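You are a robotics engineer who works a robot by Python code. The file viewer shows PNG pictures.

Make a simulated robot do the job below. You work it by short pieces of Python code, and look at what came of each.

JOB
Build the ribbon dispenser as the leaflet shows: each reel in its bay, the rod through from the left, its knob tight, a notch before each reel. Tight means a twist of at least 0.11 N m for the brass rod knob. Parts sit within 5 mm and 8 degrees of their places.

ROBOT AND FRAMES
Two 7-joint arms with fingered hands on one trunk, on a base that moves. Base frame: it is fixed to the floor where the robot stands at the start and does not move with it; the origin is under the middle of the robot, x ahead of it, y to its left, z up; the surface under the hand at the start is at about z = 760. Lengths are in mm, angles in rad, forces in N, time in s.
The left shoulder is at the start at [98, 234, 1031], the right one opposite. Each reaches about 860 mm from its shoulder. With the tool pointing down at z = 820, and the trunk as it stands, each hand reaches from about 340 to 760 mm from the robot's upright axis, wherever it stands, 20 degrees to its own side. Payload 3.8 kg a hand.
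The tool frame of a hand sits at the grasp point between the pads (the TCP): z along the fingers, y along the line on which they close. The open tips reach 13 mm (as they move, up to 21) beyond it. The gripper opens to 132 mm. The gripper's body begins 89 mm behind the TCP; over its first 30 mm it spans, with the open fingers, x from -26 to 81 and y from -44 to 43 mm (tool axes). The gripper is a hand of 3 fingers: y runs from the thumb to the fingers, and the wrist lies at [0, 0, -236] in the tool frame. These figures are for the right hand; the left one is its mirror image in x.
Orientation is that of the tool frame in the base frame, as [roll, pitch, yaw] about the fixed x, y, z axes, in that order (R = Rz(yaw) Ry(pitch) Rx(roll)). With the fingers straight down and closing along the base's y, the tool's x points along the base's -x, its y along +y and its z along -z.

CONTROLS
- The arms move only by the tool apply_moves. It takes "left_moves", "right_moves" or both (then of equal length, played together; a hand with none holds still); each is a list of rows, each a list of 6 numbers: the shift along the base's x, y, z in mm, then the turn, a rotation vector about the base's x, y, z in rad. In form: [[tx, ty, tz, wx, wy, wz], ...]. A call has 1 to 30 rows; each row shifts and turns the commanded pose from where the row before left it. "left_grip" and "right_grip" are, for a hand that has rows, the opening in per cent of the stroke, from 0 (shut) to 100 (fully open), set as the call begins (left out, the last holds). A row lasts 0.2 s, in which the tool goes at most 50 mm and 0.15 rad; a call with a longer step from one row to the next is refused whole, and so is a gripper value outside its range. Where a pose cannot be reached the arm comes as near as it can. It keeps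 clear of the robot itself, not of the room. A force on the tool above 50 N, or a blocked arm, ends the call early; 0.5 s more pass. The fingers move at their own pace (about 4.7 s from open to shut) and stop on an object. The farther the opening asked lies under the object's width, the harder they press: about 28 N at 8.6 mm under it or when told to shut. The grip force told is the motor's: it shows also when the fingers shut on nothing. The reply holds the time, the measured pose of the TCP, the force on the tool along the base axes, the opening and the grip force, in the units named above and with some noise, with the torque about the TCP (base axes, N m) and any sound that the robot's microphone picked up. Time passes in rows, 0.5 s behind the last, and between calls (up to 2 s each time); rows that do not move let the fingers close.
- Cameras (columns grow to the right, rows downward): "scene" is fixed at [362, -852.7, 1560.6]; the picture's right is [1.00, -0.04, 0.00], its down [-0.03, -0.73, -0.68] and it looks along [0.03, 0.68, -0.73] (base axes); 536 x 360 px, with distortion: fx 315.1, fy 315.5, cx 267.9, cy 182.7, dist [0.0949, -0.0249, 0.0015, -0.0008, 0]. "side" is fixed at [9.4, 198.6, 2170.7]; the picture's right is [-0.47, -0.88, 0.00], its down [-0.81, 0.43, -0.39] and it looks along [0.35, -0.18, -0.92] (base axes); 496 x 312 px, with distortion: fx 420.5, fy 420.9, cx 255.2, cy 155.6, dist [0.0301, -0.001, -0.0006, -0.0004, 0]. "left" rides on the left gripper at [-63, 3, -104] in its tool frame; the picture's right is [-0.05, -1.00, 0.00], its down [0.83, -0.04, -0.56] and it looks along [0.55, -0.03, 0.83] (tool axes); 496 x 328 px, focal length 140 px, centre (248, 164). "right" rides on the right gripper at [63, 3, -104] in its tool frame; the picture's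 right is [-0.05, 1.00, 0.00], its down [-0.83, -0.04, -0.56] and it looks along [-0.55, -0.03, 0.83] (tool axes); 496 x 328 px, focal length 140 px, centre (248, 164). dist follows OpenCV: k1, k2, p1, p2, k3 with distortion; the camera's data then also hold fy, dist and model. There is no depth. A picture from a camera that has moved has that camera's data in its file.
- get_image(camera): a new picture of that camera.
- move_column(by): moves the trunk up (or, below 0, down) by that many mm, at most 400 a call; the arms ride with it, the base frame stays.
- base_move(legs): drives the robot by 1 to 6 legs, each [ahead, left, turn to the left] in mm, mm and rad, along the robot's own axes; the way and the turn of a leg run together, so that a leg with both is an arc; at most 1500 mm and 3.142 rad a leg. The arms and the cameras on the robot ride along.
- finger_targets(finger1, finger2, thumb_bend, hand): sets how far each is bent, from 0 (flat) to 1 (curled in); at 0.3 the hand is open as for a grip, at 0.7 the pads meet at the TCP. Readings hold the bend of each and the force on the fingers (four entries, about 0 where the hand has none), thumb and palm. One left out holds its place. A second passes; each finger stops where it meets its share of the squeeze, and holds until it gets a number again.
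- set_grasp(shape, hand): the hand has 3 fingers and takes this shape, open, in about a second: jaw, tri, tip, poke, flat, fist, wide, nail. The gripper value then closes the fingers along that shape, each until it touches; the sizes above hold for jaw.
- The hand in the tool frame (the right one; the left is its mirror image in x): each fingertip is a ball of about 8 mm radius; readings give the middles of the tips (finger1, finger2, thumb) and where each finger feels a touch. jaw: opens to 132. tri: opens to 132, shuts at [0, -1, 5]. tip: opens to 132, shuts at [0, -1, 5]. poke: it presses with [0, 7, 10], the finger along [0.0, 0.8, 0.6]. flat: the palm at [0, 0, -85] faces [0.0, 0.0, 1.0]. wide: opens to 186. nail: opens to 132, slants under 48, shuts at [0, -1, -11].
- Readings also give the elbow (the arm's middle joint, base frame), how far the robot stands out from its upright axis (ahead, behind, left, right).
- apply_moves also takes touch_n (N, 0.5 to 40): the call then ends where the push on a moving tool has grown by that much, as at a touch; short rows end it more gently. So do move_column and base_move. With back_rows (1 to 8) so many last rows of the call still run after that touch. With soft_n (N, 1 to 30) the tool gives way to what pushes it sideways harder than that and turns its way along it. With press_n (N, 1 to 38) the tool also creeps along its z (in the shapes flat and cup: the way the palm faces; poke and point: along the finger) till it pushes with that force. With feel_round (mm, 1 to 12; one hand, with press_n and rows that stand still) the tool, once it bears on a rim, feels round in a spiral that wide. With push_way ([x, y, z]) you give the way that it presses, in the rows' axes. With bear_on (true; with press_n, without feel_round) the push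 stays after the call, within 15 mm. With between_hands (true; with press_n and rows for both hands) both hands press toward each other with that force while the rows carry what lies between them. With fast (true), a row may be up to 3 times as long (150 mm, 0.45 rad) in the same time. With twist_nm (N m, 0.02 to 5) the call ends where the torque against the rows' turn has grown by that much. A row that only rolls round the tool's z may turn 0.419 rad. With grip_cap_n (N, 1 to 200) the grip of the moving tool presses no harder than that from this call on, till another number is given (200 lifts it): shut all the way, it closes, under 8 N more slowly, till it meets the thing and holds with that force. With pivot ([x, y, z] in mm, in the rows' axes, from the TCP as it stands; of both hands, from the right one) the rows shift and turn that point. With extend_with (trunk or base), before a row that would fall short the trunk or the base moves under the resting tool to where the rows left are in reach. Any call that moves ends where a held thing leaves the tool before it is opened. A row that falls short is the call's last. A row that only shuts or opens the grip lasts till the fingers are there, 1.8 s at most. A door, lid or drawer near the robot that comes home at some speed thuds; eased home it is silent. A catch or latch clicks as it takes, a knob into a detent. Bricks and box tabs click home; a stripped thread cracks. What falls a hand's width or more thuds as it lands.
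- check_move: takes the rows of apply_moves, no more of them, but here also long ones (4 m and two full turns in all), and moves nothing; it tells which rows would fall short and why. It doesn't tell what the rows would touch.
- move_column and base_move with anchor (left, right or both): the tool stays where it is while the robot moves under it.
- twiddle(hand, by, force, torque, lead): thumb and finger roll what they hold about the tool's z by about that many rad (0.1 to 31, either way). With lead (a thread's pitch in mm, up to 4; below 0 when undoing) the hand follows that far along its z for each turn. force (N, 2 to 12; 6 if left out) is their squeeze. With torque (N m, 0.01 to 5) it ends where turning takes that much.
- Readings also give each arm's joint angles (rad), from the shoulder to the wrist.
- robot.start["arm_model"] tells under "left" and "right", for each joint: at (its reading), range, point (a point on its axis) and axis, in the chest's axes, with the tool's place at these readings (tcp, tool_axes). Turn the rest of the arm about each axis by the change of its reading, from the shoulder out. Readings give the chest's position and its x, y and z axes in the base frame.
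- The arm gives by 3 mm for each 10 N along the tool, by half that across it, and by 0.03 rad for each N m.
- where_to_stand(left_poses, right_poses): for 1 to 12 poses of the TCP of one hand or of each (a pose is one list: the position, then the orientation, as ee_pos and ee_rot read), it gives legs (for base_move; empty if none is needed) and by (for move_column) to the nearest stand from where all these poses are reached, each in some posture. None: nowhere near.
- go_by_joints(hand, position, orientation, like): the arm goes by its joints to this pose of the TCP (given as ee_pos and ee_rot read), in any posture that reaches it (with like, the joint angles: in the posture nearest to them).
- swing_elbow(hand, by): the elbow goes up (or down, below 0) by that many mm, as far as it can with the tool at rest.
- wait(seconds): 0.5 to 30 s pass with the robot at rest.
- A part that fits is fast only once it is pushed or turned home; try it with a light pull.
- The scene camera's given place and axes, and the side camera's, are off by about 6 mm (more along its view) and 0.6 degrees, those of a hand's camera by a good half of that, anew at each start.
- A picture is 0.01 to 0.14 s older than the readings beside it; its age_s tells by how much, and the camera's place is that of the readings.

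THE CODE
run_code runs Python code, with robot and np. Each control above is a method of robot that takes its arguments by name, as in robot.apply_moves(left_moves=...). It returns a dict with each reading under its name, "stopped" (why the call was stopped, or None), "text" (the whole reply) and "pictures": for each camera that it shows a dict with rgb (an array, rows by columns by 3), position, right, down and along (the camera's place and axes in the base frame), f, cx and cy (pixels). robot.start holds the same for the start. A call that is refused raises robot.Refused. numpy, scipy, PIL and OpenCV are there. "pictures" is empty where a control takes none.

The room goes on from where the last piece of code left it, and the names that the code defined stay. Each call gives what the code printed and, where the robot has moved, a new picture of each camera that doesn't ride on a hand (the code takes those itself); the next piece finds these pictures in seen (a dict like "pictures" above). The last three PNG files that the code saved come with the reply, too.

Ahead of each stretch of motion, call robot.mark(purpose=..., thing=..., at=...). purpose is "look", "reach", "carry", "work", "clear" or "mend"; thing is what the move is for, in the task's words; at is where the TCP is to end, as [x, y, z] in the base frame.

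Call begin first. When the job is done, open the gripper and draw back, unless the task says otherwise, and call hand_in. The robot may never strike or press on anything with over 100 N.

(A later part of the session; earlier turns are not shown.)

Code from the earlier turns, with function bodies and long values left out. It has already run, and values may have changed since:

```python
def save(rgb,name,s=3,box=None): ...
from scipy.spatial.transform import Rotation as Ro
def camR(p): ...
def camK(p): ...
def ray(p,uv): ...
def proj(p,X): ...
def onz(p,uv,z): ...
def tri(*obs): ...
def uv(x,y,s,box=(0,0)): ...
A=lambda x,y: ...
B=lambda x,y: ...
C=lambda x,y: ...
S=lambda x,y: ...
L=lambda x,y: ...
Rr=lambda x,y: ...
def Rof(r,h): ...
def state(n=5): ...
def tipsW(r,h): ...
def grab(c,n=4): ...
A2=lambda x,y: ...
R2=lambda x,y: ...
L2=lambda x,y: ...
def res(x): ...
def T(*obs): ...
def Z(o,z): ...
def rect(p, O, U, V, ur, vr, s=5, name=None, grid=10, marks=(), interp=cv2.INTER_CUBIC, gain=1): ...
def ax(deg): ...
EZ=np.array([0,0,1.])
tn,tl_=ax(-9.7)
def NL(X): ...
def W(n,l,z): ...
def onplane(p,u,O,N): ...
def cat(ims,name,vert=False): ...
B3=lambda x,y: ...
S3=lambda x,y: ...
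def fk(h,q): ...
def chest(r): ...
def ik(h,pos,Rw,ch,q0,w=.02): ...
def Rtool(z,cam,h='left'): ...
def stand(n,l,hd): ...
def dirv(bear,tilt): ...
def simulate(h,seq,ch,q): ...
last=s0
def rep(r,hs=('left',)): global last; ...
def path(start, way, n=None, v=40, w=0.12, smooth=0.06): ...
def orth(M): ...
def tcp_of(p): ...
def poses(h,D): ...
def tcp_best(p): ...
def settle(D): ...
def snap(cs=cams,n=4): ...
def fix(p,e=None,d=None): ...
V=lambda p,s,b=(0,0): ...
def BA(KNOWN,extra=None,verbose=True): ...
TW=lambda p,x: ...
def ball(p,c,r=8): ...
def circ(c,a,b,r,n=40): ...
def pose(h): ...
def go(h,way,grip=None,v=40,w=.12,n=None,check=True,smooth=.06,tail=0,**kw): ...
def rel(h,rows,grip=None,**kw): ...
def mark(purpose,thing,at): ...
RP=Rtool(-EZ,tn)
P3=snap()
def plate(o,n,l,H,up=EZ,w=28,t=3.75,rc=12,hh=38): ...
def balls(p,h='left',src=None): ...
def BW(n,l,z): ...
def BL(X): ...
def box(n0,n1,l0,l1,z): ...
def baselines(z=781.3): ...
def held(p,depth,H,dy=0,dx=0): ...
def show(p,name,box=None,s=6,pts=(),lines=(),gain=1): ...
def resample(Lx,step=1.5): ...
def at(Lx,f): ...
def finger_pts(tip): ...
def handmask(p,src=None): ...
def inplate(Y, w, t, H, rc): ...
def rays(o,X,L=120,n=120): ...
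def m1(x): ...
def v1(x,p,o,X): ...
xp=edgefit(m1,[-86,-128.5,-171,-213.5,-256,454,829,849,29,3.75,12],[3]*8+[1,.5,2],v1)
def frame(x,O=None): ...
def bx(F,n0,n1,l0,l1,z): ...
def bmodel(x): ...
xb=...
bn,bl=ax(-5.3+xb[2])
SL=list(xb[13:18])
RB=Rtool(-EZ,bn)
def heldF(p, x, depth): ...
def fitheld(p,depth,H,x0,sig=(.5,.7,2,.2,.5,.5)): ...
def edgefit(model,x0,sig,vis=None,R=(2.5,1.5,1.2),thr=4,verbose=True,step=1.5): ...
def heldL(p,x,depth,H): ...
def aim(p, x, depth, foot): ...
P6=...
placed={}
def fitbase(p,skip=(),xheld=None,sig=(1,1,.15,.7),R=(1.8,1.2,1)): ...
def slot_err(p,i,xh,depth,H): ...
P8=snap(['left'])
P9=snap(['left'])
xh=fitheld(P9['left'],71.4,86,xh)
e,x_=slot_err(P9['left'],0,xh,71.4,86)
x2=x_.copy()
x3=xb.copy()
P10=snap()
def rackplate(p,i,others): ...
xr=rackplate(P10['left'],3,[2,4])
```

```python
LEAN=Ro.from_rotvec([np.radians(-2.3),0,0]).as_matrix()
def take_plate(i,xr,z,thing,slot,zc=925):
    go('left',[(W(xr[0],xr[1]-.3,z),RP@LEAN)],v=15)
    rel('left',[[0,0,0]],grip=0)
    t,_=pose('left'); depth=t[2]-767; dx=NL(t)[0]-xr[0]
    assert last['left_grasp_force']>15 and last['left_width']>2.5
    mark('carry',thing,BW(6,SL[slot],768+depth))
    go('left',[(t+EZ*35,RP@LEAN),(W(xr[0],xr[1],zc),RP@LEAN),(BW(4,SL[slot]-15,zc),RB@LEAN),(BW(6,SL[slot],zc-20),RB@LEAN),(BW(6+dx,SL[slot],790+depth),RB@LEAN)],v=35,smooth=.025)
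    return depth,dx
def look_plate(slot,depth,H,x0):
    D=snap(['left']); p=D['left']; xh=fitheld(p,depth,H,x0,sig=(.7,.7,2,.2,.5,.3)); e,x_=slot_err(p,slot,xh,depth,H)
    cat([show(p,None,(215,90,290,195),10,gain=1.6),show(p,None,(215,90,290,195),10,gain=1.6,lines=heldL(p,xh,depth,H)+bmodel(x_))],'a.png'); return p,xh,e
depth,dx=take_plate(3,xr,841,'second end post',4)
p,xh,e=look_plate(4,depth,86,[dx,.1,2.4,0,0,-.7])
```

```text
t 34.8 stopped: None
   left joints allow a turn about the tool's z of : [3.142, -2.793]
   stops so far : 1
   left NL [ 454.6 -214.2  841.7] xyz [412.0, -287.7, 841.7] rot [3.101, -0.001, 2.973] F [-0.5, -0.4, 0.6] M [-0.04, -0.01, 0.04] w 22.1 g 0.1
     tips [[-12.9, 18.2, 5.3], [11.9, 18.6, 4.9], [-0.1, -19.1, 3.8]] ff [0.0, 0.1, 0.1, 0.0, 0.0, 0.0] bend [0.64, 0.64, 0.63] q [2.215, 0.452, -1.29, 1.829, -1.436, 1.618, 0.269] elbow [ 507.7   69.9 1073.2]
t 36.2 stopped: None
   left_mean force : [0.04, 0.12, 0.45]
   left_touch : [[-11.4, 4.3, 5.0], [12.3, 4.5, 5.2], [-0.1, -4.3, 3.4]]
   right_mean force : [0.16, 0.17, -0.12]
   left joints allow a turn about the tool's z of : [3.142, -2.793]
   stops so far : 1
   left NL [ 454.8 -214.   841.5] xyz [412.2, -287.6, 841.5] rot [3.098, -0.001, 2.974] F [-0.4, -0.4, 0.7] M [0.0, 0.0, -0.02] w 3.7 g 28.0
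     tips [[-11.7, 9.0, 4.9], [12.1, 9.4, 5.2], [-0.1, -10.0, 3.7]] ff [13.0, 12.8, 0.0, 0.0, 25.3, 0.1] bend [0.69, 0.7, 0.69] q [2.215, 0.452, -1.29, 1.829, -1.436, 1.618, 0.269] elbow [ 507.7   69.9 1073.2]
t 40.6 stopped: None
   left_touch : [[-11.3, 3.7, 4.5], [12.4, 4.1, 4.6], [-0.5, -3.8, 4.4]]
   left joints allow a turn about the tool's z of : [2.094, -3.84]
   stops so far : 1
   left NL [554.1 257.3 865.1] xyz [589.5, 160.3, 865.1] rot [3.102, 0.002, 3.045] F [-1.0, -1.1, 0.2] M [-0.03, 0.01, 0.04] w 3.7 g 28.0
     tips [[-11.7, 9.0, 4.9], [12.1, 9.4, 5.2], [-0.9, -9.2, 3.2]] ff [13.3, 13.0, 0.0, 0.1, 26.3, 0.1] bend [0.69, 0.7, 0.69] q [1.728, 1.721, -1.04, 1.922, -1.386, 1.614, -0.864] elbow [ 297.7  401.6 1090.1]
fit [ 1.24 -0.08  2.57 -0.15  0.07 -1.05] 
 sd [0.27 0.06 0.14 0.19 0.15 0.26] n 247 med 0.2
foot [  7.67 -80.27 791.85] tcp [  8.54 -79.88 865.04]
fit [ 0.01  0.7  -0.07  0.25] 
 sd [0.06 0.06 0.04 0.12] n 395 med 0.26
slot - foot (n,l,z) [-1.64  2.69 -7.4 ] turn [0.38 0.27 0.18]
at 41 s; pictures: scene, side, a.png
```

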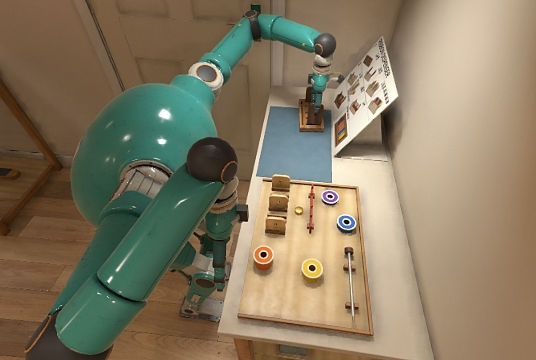

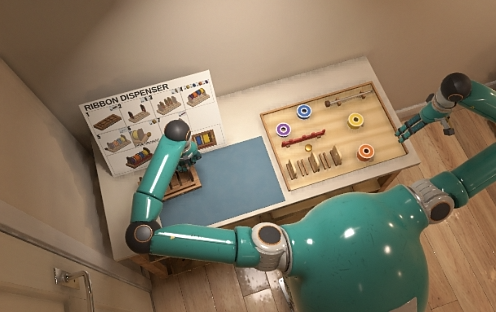

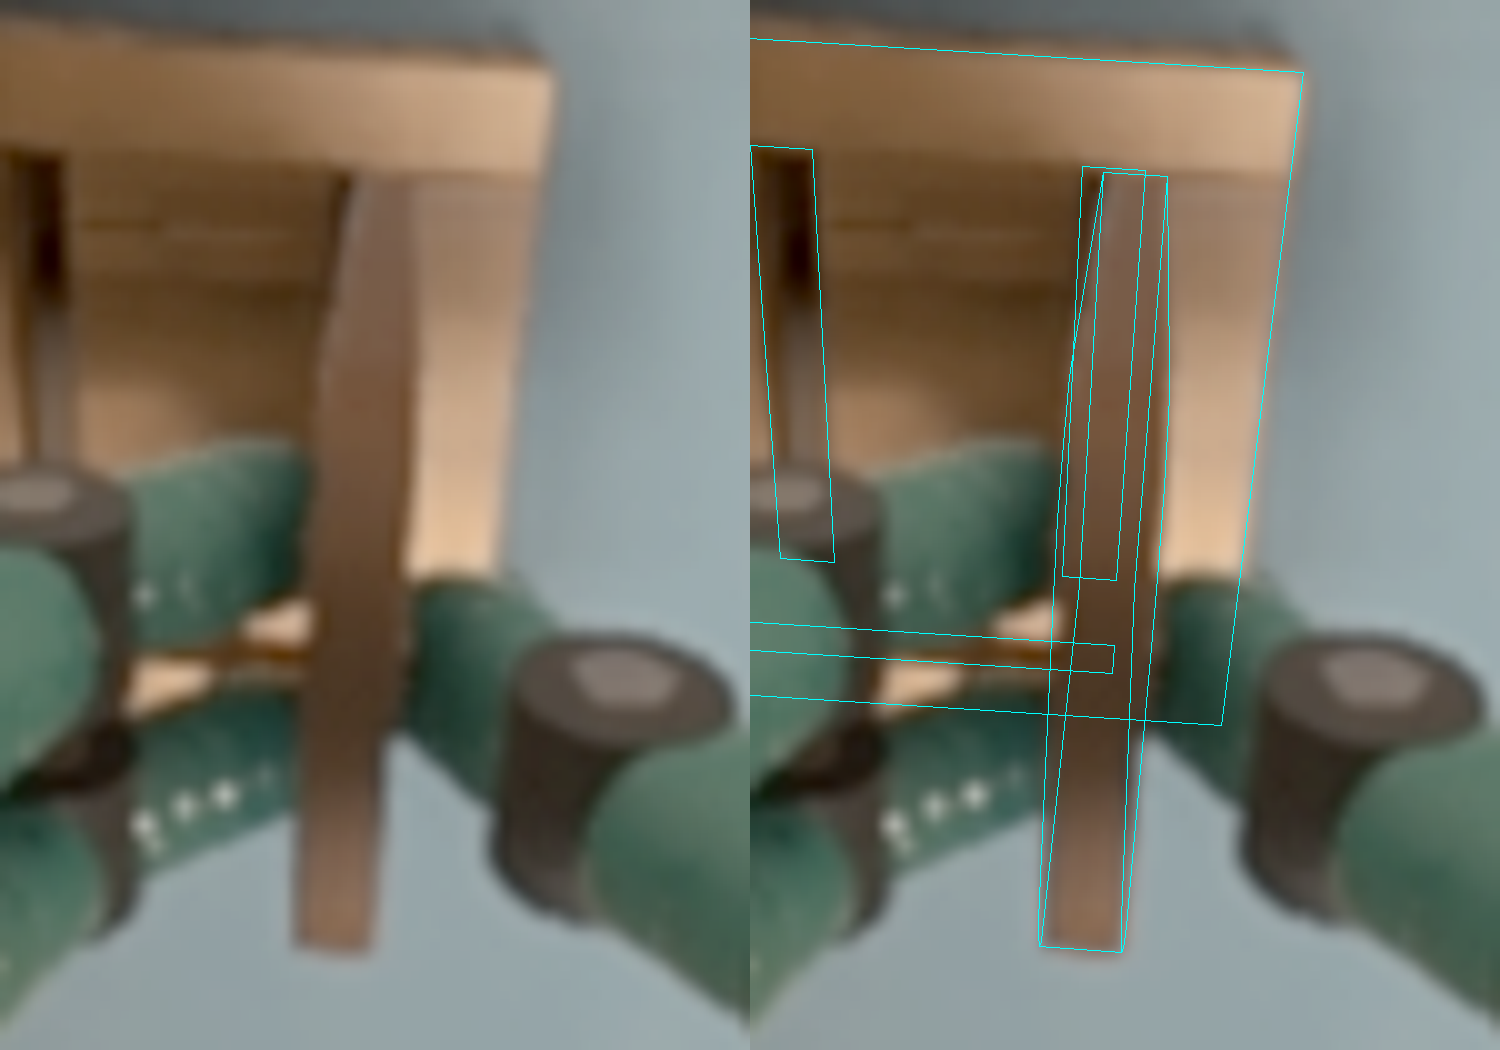

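```python
def seat(slot,depth,H,xh,e,deep=18.5):
    if np.linalg.norm(e[:2])>.9:
        d=e+EZ*2.5; rel('left',[d*.5,d*.5]); p,xh,e=look_plate(slot,depth,H,xh)
    assert np.linalg.norm(e[:2])<1.6
    tot=-e[2]+deep; rel('left',[[e[0]*.8,e[1]*.8,-.5]]+[[0,0,-(tot-.5)/6]]*6,touch_n=4)
    return look_plate(slot,depth,H,xh)
p,xh,e=seat(4,depth,86,xh,e)
```

```text
t 41.3 stopped: None
   left_touch : [[-12.4, 4.2, 4.5], [11.5, 4.0, 4.5], [0.3, -3.9, 4.1]]
   left joints allow a turn about the tool's z of : [2.094, -3.84]
   stops so far : 1
   left NL [553.3 259.4 859.6] xyz [589.1, 162.5, 859.6] rot [3.102, 0.004, 3.045] F [-1.5, -0.4, -0.4] M [0.01, 0.0, -0.05] w 3.7 g 28.2
     tips [[-11.7, 9.0, 4.9], [12.1, 9.4, 5.2], [-0.9, -9.2, 3.2]] ff [13.2, 13.1, 0.1, 0.1, 26.1, 0.0] bend [0.69, 0.7, 0.69] q [1.714, 1.73, -1.045, 1.927, -1.389, 1.597, -0.869] elbow [ 295.9  402.6 1087.4]
fit [ 1.37 -0.07  2.54 -0.26  0.11 -1.18] 
 sd [0.27 0.06 0.16 0.19 0.15 0.25] n 240 med 0.2
foot [  6.64 -78.72 786.54] tcp [  7.47 -78.3  859.59]
fit [-0.09 -0.08 -0.03 -0.42] 
 sd [0.06 0.06 0.04 0.11] n 381 med 0.28
slot - foot (n,l,z) [-0.67  0.36 -2.76] turn [0.41 0.4  0.16]
t 43.5 stopped: stopped in row 7 (left hand): the force on the tool changed by as much as was asked; the commanded pose now lies on the row's line, as far along as the tool got
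   left_touch : [[-12.0, 3.9, 5.1], [11.9, 3.2, 5.7], [-1.0, -4.4, 4.3]]
   left joints allow a turn about the tool's z of : [2.094, -3.84]
   stops so far : 1
   stopped in row 7 (left hand) : the force on the tool changed by as much as was asked; the commanded pose now lies on the row's line, as far along as the tool got
   left NL [551.9 259.7 841.8] xyz [587.8, 163.0, 841.8] rot [3.102, 0.004, 3.045] F [-0.8, -0.7, 1.3] M [0.02, 0.0, 0.0] w 3.7 g 28.0
     tips [[-11.7, 9.0, 4.9], [12.1, 9.4, 5.2], [-0.9, -9.2, 3.2]] ff [13.3, 13.2, 0.0, 0.1, 26.6, 0.0] bend [0.69, 0.7, 0.69] q [1.676, 1.73, -1.056, 1.941, -1.412, 1.552, -0.866] elbow [ 294.3  403.5 1084.9]
fit [ 1.58 -0.06  2.49 -0.26  0.22 -1.18] 
 sd [0.29 0.07 0.2  0.2  0.16 0.27] n 182 med 0.18
foot [  5.34 -77.51 768.73] tcp [  6.34 -77.19 841.79]
fit [-0.17  0.19 -0.08 -0.56] 
 sd [0.05 0.06 0.04 0.09] n 383 med 0.29
slot - foot (n,l,z) [ 0.47 -0.59 14.9 ] turn [0.34 0.43 0.31]
at 43 s; pictures: scene, side, a.png
```

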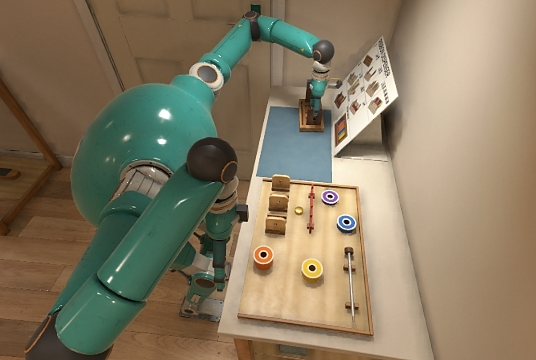

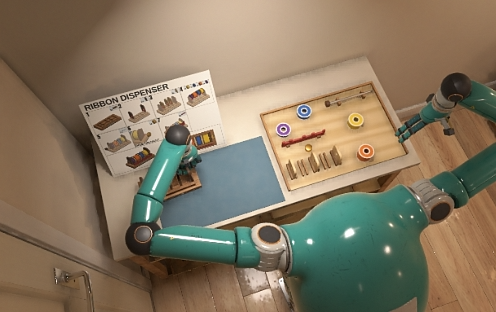

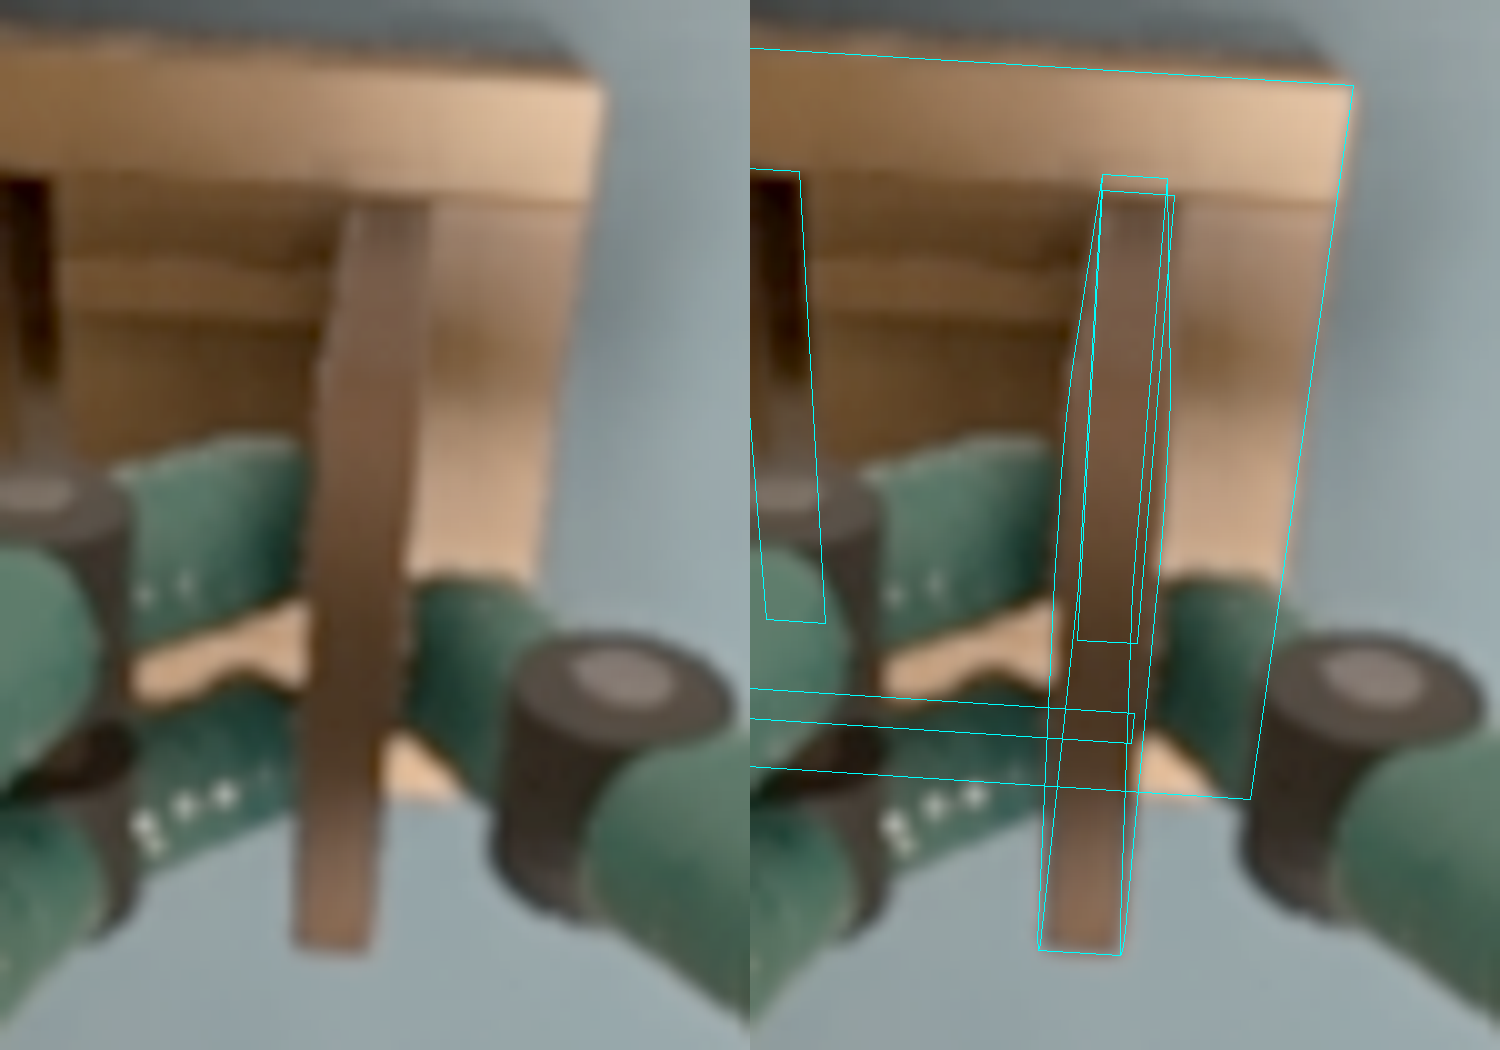

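```python
mark('clear','second end post',BW(6,SL[4],890))
rel('left',[[0,0,0]],grip=16)
placed[4]=854.5
def pinch(D,fx=12):
    py=np.array([fx,np.sqrt(D*D-fx*fx-1),1.])/D; pz=np.array([0,0,1.]); pz-=py*(py@pz); pz/=np.linalg.norm(pz)
    return np.array([fx/2,-.3,4.3]),np.c_[np.cross(py,pz),py,pz]
def ptool(c,Rf,pf): R=Rf@pf[1].T; return c-R@pf[0],R
def leanR(l,deg): a=np.radians(deg); return Rtool(l*np.sin(a)-EZ*np.cos(a),-l)
PFd=pinch(70)
t,R=pose('left')
gp=ptool(W(xp[5],xp[0],815),leanR(tl_,15),PFd); pre=(gp[0]+EZ*38,gp[1]); pl=ptool(BW(6,SL[1],816.5),leanR(bl,15),PFd)
def rows_of(start,way):
    ps=[start]+way; return [list(b[0]-a[0])+list(Ro.from_matrix(b[1]@a[1].T).as_rotvec()) for a,b in zip(ps,ps[1:])]
def chk(h,way): c=robot.check_move(**{h+'_moves':rows_of(pose(h),way)}); print(c['text']); return 'every row is in reach' in c['text']
if chk('left',[(t+EZ*55,R),pre,gp,(gp[0]+EZ*100,gp[1]),(pl[0]+EZ*100,pl[1]),pl]):
    mark('reach','first divider',gp[0])
    go('left',[(t+EZ*55,R),(pre[0]+EZ*35,pre[1]),pre],grip=56,smooth=.03)
    P11=snap(); p=P11['left']
    show(p,'a.png',(170,70,330,230),7,lines=[Lx for q,Lx in m1(xp) if q is P3['left']][:2]+balls(p),gain=1.3)
```

```text
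t 44.8 stopped: None
   left_mean force : [-0.18, -0.11, 0.59]
   right_mean force : [-0.07, 0.03, -0.06]
   left joints allow a turn about the tool's z of : [2.094, -3.84]
   stops so far : 1
   left NL [552.  259.7 841.4] xyz [587.9, 163.0, 841.4] rot [3.102, 0.004, 3.045] F [0.6, -1.2, 0.6] M [0.0, 0.01, 0.01] w 21.1 g 0.1
     tips [[-12.4, 18.4, 5.5], [12.0, 18.3, 4.2], [-0.1, -18.4, 4.2]] ff [0.0, 0.0, 0.0, 0.0, 0.1, 0.0] bend [0.64, 0.64, 0.64] q [1.676, 1.73, -1.056, 1.941, -1.412, 1.552, -0.866] elbow [ 294.3  403.5 1084.9]
every row is in reach
left fingertips at the last pose, as now bent (base frame): [[613.0, 269.0, 811.0], [620.0, 291.0, 817.0], [580.0, 290.0, 816.0]]
t 49.2 stopped: None
   left joints allow a turn about the tool's z of : [1.571, -4.712]
   stops so far : 1
   left NL [455.  -93.6 855.5] xyz [432.7, -168.9, 855.5] rot [-3.113, -0.261, 1.232] F [0.3, 0.0, 0.5] M [0.04, 0.0, -0.03] w 73.4 g 0.1
     tips [[-11.7, 45.3, 4.8], [12.1, 45.5, 4.9], [-0.3, -44.7, 4.1]] ff [0.1, 0.0, 0.0, 0.1, 0.0, 0.0] bend [0.48, 0.48, 0.48] q [2.328, 0.698, -1.431, 2.054, -1.29, 1.677, -1.494] elbow [ 493.1  141.8 1119.8]
at 49 s; pictures: scene, side, a.png
```

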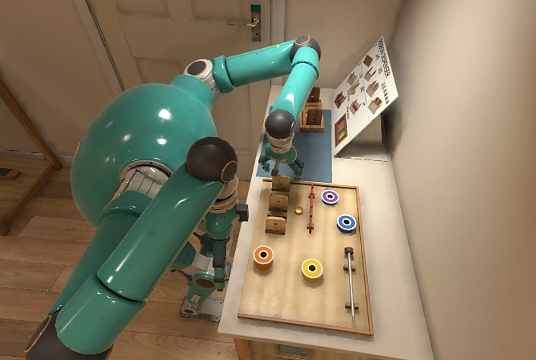

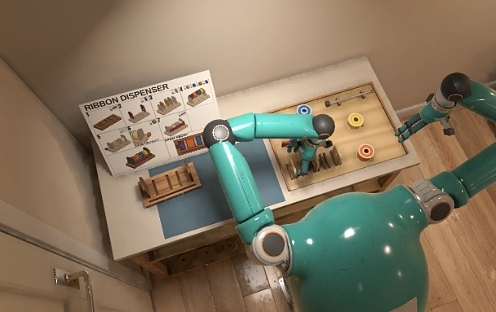

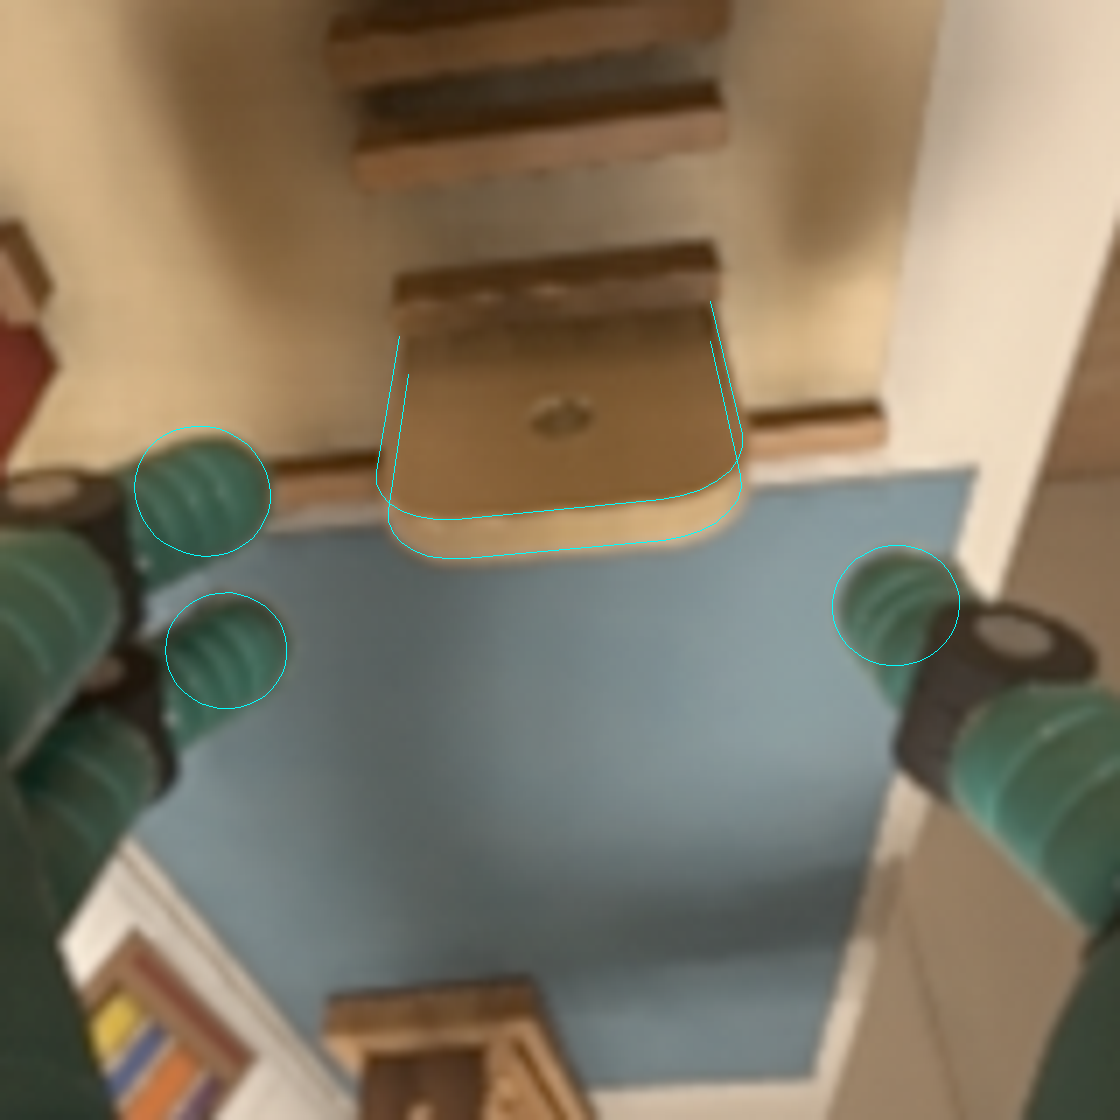

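```python
go('left',[(gp[0]-.3*tl_,gp[1])],v=15)
t,R=pose('left'); print('err',NL(gp[0]-t))
p=snap(['left'])['left']; xr=rackplate(p,0,[]); err=W(xr[0],xr[1]-.3,815)-(t+R@PFd[0]); print(NL(err))
if abs(err@tl_)>1: rel('left',[err*[1,1,0]])
rel('left',[[0,0,0]],grip=36)
P12=snap(); p=P12['left']
show(p,'a.png',(170,70,330,230),7,lines=[Lx for q,Lx in m1(xp) if q is P3['left']][:2]+balls(p),gain=1.3);
```

```text
t 50.6 stopped: None
   left joints allow a turn about the tool's z of : [1.396, -4.712]
   stops so far : 1
   left NL [455.3 -92.6 816.9] xyz [433.2, -168.0, 816.9] rot [-3.105, -0.258, 1.217] F [0.4, -1.1, 0.7] M [-0.02, 0.0, 0.0] w 73.4 g 0.1
     tips [[-11.7, 45.3, 4.8], [12.1, 45.5, 4.9], [-0.3, -44.7, 4.1]] ff [0.1, 0.0, 0.0, 0.0, 0.0, 0.1] bend [0.48, 0.48, 0.48] q [2.258, 0.67, -1.477, 2.063, -1.375, 1.637, -1.485] elbow [ 502.7  135.  1099.1]
err [-0.5  0.1  0.9]
fit [454.2  -85.01] 
 sd [0.06 0.08] n 144 med 0.71
[-0.9  1.3  0.9]
t 51.1 stopped: None
   left joints allow a turn about the tool's z of : [1.571, -4.712]
   stops so far : 1
   left NL [455.2 -92.5 817.1] xyz [433.1, -167.9, 817.1] rot [-3.105, -0.258, 1.217] F [-0.1, -0.7, -0.4] M [-0.01, -0.01, -0.01] w 73.4 g 0.0
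     tips [[-11.7, 45.3, 4.8], [12.1, 45.5, 4.9], [-0.3, -44.7, 4.1]] ff [0.0, 0.0, 0.1, 0.0, 0.1, 0.0] bend [0.48, 0.48, 0.48] q [2.258, 0.674, -1.477, 2.066, -1.377, 1.637, -1.484] elbow [ 503.8  139.3 1098.7]
t 52.2 stopped: None
   left_mean force : [-0.02, 0.11, 0.16]
   left_touch : [None, [10.9, 34.2, 5.5], [1.0, -24.4, 2.5]]
   right_mean force : [0.12, -0.06, 0.27]
   left joints allow a turn about the tool's z of : [1.571, -4.712]
   stops so far : 1
   left NL [455.1 -92.4 817.3] xyz [433.0, -167.8, 817.3] rot [-3.105, -0.258, 1.217] F [-0.5, 0.8, 0.8] M [0.01, -0.02, 0.01] w 46.5 g 7.7
     tips [[-12.2, 17.8, 2.1], [11.5, 39.9, 5.6], [0.4, -30.7, 3.4]] ff [0.0, 10.9, 0.1, 0.0, 11.1, 0.1] bend [0.65, 0.51, 0.56] q [2.258, 0.674, -1.477, 2.066, -1.375, 1.637, -1.484] elbow [ 503.8  139.3 1098.7]
at 52 s; pictures: scene, side, a.png
```

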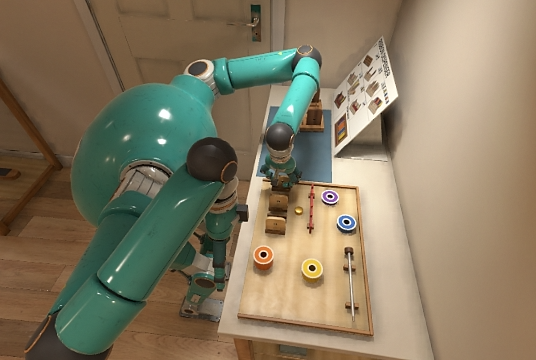

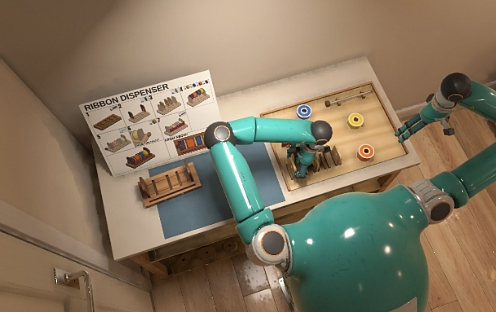

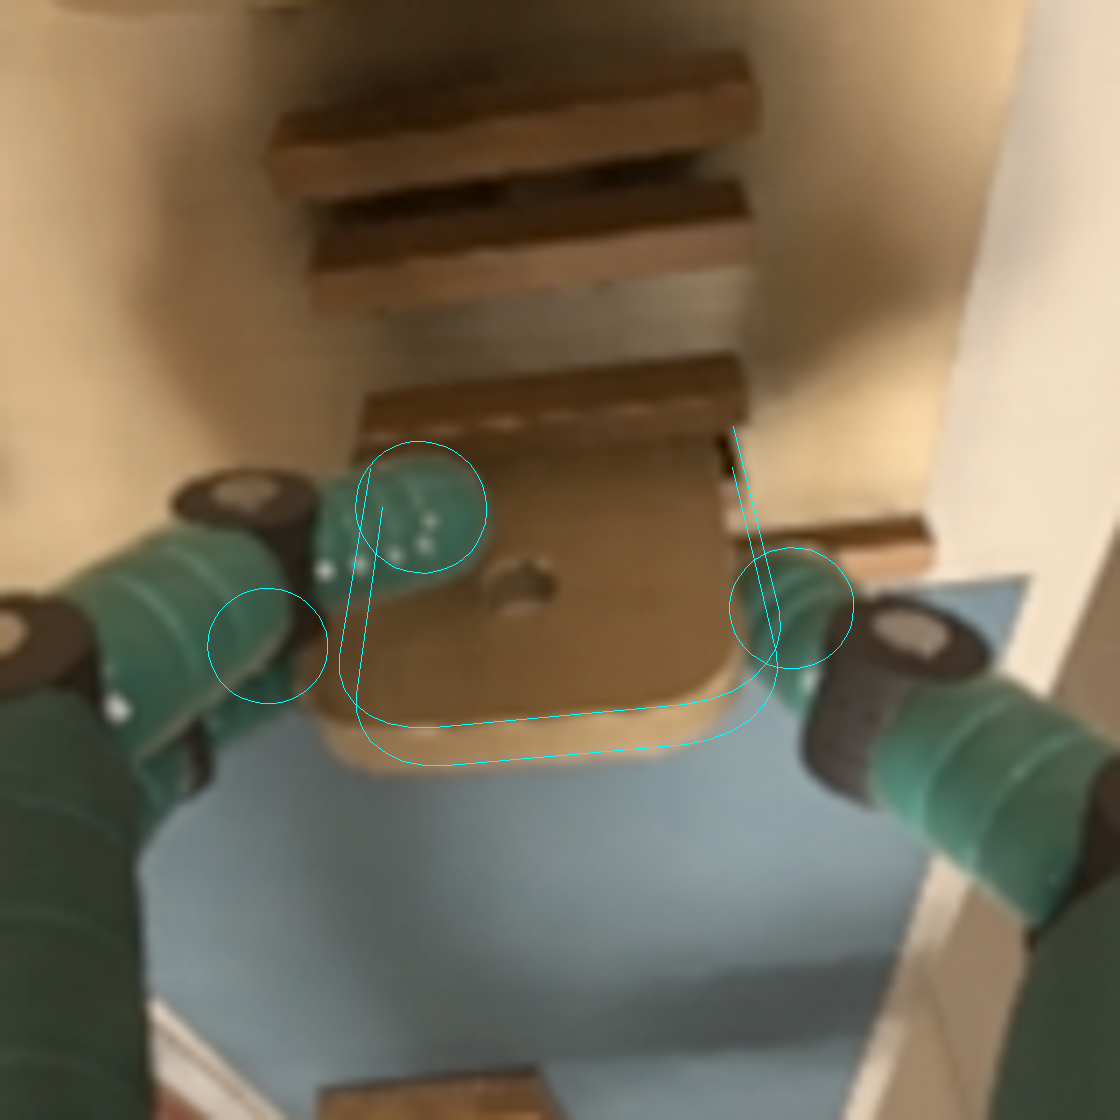

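```python
def inhand(p,c,Rw): return p['R'].T@(c-p['tcp']),p['R'].T@Rw
def world(p,ih): return TW(p,ih[0]),p['R']@ih[1]
def vary(cw,x): return cw[0]+cw[1]@x[:3],cw[1]@Ro.from_rotvec(np.radians(x[3:6])).as_matrix()
def plateL(cw,below,H): 
    c,R=cw; return plate(c-R[:,2]*below,R[:,0],R[:,1],H,up=R[:,2],w=28.45,t=3.95,rc=13.3,hh=HH)
HH=42
def fitplate(p,cw,below,H,sig=(1,.7,.4,3,1,1),zmin=0,views=None):
    def vis(x,p_,o_,X):
        c,R=vary(cw,x); return ~inplate((rays(o_,X)-c+R[:,2]*below)@R,28.45,4.1,H,13.3).any(1)&(X[:,2]>zmin)
    x=edgefit(lambda x:[(q,Lx) for q in (views or [p]) for Lx in plateL(vary(cw,x),below,H)[:2]],np.zeros(6),sig,vis,R=(2.5,1.5,1),thr=3,step=1); return vary(cw,x)
RT=np.c_[tn,tl_,EZ]; RBs=np.c_[bn,bl,EZ]
cw=fitplate(p,(W(459,-86,815),RT),48,66,sig=(1,1,.1,1,.3,1),zmin=782); ih=inhand(p,*cw); print(NL(cw[0]),ih[0])
mark('carry','first divider',ptool(BW(6.1,SL[1],816.5),RBs,ih)[0])
t,R=pose('left'); tg=ptool(BW(6.1,SL[1],784+48+8),RBs,ih)
go('left',[(t+EZ*30,R),(t+EZ*100+tl_*60,R),ptool(BW(4,-90,928),RBs,ih),ptool(BW(6.1,SL[1]-12,915),RBs,ih),(tg[0]+EZ*20,tg[1]),tg],v=30,w=.1,smooth=.03)
P13=snap(); p=P13['left']; cw=fitplate(p,world(p,ih),48,66); ih=inhand(p,*cw); print(BL(cw[0]),BL(cw[0]-48*cw[1][:,2]))
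cat([show(p,None,(185,70,315,230),6),show(p,None,(185,70,315,230),6,lines=plateL(cw,48,66)+bmodel(xb))],'a.png');
```

```text
fit [ 0.77  1.37  0.06  4.44  0.19 -0.69] 
 sd [0.14 0.27 0.1  0.62 0.28 0.4 ] n 137 med 0.52
[459.8 -84.6 815.1] [7.904 4.758 3.745]
t 57.3 stopped: None
   left_touch : [None, [10.4, 29.3, 4.5], [1.5, -27.0, 3.6]]
   left joints allow a turn about the tool's z of : [0.0, -5.76]
   stops so far : 1
   left NL [535.1 378.  842.7] xyz [591.1, 282.4, 842.7] rot [-3.12, -0.187, 1.308] F [0.1, -0.2, 0.3] M [0.0, 0.06, 0.03] w 49.3 g 7.1
     tips [[-12.0, 27.9, 3.7], [11.8, 35.8, 4.5], [-0.2, -34.1, 5.0]] ff [0.0, 5.0, 0.0, 0.1, 5.0, 0.0] bend [0.58, 0.53, 0.55] q [1.918, 1.89, -1.436, 1.843, -1.511, 1.506, -2.857] elbow [ 250.2  410.1 1109.7]
fit [-3.16 -0.11  0.06 -4.06  0.09  1.07] 
 sd [0.14 0.26 0.25 0.18 0.38 0.37] n 174 med 0.27
[  1.93  49.18 839.91] [  1.79  46.   792.01]
at 57 s; pictures: scene, side, a.png
```

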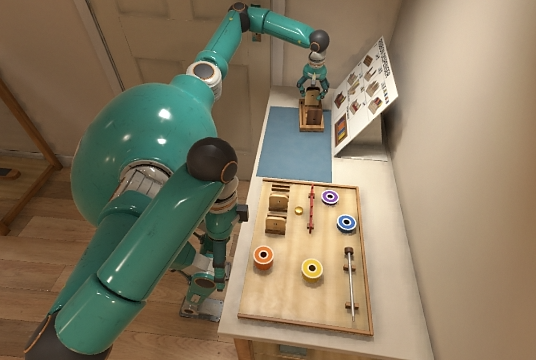

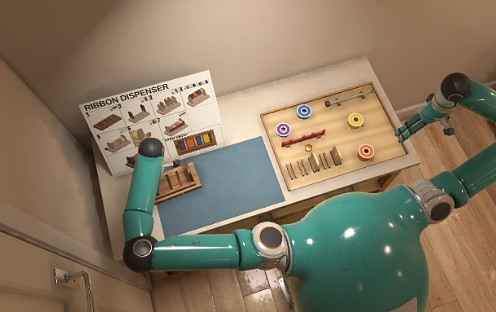

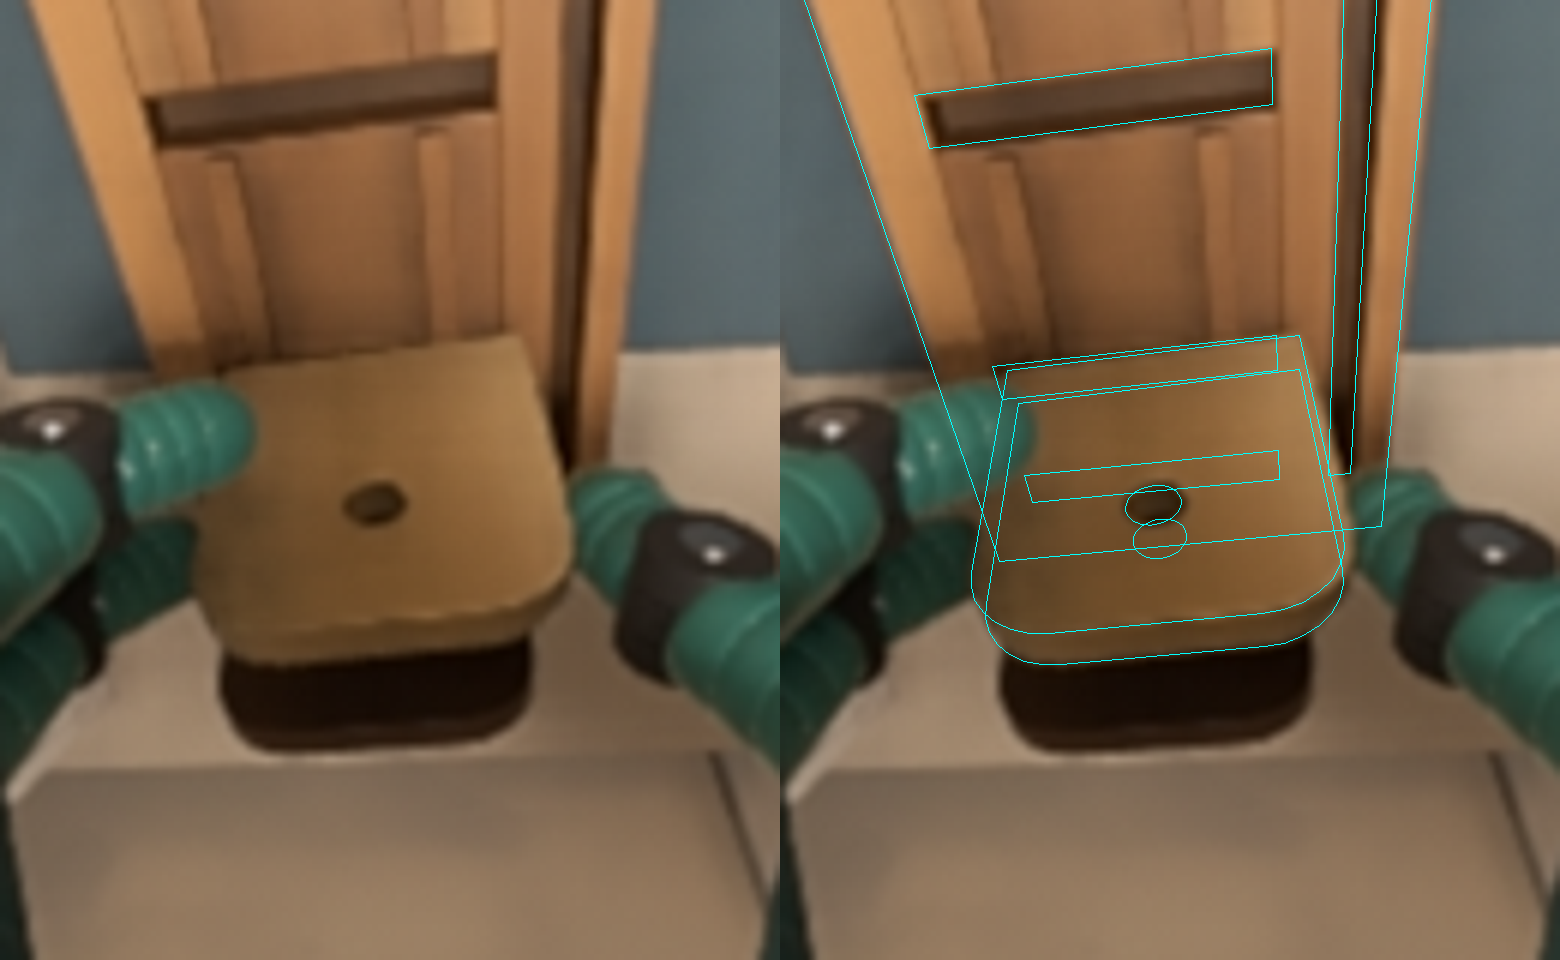

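```python
def fitbase2(p,cw,below,H,skip=(),sig=(1,1,.15,.7)):
    def xx(d): x=xb.copy(); x[:4]+=d; return x
    def vis(d,p_,o_,X):
        Q=rays(o_,X,150,100); bad=np.zeros(len(X),bool)
        if cw is not None: bad|=inplate((Q-cw[0]+cw[1][:,2]*(below+2))@cw[1],31,6.5,H+4,13).any(1)
        for i,Hh in placed.items(): bad|=inplate((Q-BW(6.1,SL[i],780))@RBs,31,6,Hh-778,13).any(1)
        return ~bad
    return xx(edgefit(lambda d:[(p,Lx) for i,Lx in enumerate(bmodel(xx(d))) if i-2 not in skip and i-2 not in placed],[0,0,0,0],sig,vis,R=(1.8,1.2,1)))
def look2():
    global p,cw,ih,x_
    p=snap(['left'])['left']; cw=fitplate(p,world(p,ih),48,66,sig=(1,.5,.3,1.5,.5,.7),zmin=784); ih=inhand(p,*cw); x_=fitbase2(p,cw,48,66,(1,))
    e=frame(x_)(x_[10],x_[14],x_[3])-(cw[0]-48*cw[1][:,2]); print('e',(e@RBs).round(2),'turn',np.degrees(Ro.from_matrix(cw[1].T@RBs).as_rotvec()).round(2))
    cat([show(p,None,(185,70,315,230),6),show(p,None,(185,70,315,230),6,lines=plateL(cw,48,66)+bmodel(x_))],'a.png'); return e
e=look2()
go('left',[ptool(frame(x_)(x_[10],x_[14],x_[3]+48+2.5),RBs,ih)],v=10)
e=look2()
```

```text
fit [-0.7  -0.27  0.22  0.16 -0.1   0.1 ] 
 sd [0.13 0.24 0.2  0.16 0.26 0.29] n 206 med 0.26
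fit [-0.81  0.47 -0.15  0.08] 
 sd [0.03 0.03 0.05 0.09] n 391 med 0.62
e [ 4.24  4.44 -7.97] turn [ 3.63 -0.11 -1.13]
t 58.4 stopped: None
   left_touch : [None, [10.0, 30.5, 4.9], [1.3, -26.9, 4.3]]
   left joints allow a turn about the tool's z of : [0.175, -5.76]
   stops so far : 1
   left NL [539.9 379.6 836.9] xyz [596.1, 283.2, 836.9] rot [-3.11, -0.249, 1.287] F [0.4, -0.5, -0.9] M [0.01, 0.0, -0.02] w 49.1 g 5.9
     tips [[-12.0, 27.9, 3.7], [11.8, 35.8, 4.5], [-0.2, -34.1, 5.0]] ff [0.0, 5.7, 0.1, 0.0, 5.5, 0.1] bend [0.58, 0.53, 0.55] q [1.909, 1.864, -1.436, 1.862, -1.58, 1.518, -2.826] elbow [ 258.2  409.1 1104.3]
fit [-0.16 -0.25  0.08  0.07  0.15 -0.07] 
 sd [0.11 0.23 0.2  0.16 0.25 0.27] n 213 med 0.26
fit [-0.47  0.46 -0.16  0.44] 
 sd [0.03 0.03 0.04 0.08] n 391 med 0.74
e [-0.38  0.77 -3.35] turn [-0.05 -0.11  0.03]
at 58 s; pictures: scene, side, a.png
```

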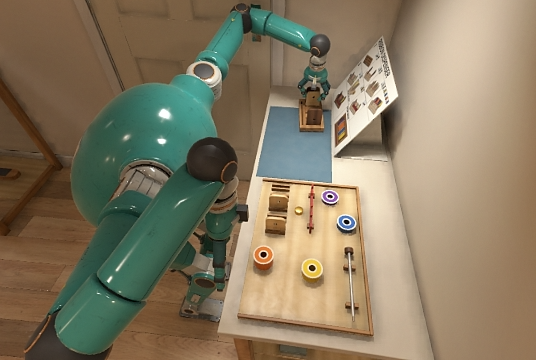

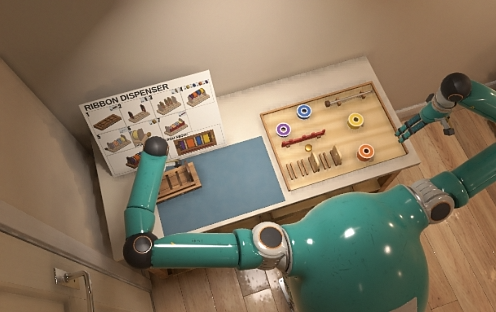

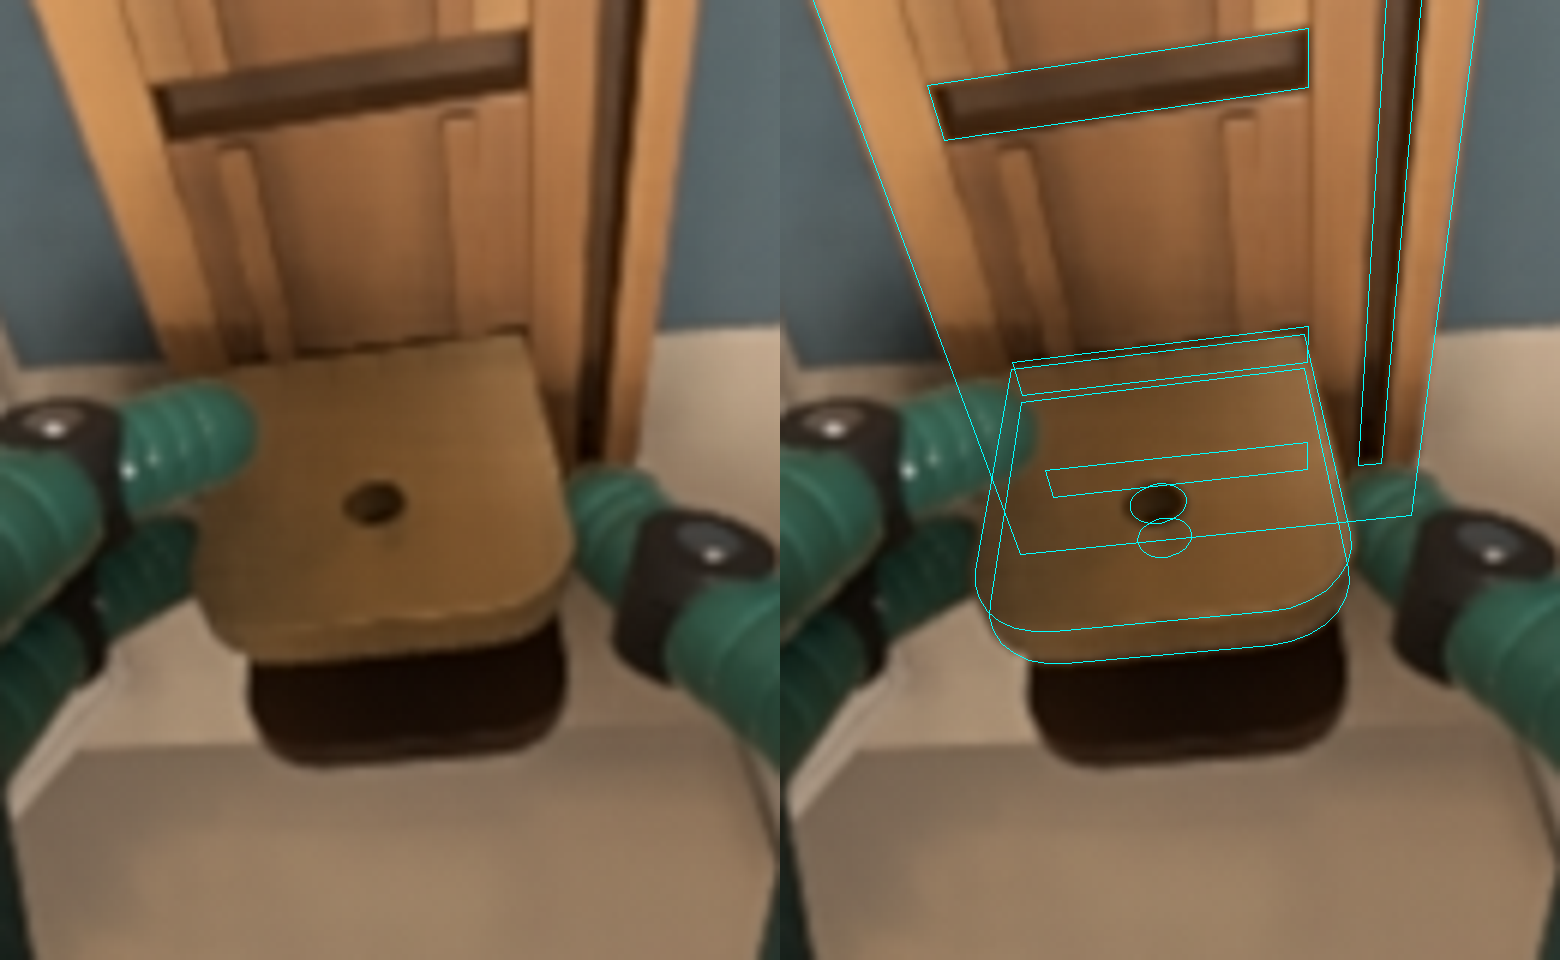

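```python
d=-.6*bn+.6*bl
rel('left',[[d[0],d[1],-.5]]+[[0,0,-2]]*2+[[0,0,-3.4]]*5,touch_n=3)
e=look2()
```

```text
t 60.8 stopped: stopped in row 8 (left hand): the force on the tool changed by as much as was asked; the commanded pose now lies on the row's line, as far along as the tool got
   left_touch : [None, [10.4, 31.5, 5.4], [0.7, -26.7, 3.2]]
   left joints allow a turn about the tool's z of : [0.175, -5.76]
   stops so far : 1
   stopped in row 8 (left hand) : the force on the tool changed by as much as was asked; the commanded pose now lies on the row's line, as far along as the tool got
   left NL [540.3 380.4 818.5] xyz [596.7, 283.9, 818.5] rot [-3.111, -0.248, 1.284] F [-0.8, -0.5, 0.0] M [0.04, -0.04, 0.0] w 49.1 g 5.9
     tips [[-12.0, 27.9, 3.7], [11.8, 35.8, 4.5], [0.3, -33.3, 4.9]] ff [0.0, 5.3, 0.1, 0.0, 5.5, 0.1] bend [0.58, 0.53, 0.55] q [1.869, 1.859, -1.452, 1.873, -1.597, 1.464, -2.81] elbow [ 260.   407.6 1104.6]
fit [ 0.01  0.74  0.76 -0.13  0.45  0.56] 
 sd [0.12 0.33 0.21 0.64 0.32 0.38] n 142 med 0.26
fit [-0.16  0.71 -0.14  0.84] 
 sd [0.03 0.03 0.05 0.07] n 332 med 0.64
e [ 1.12 -0.43 15.55] turn [ 0.18 -0.48 -0.46]
at 61 s; pictures: scene, side, a.png
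```

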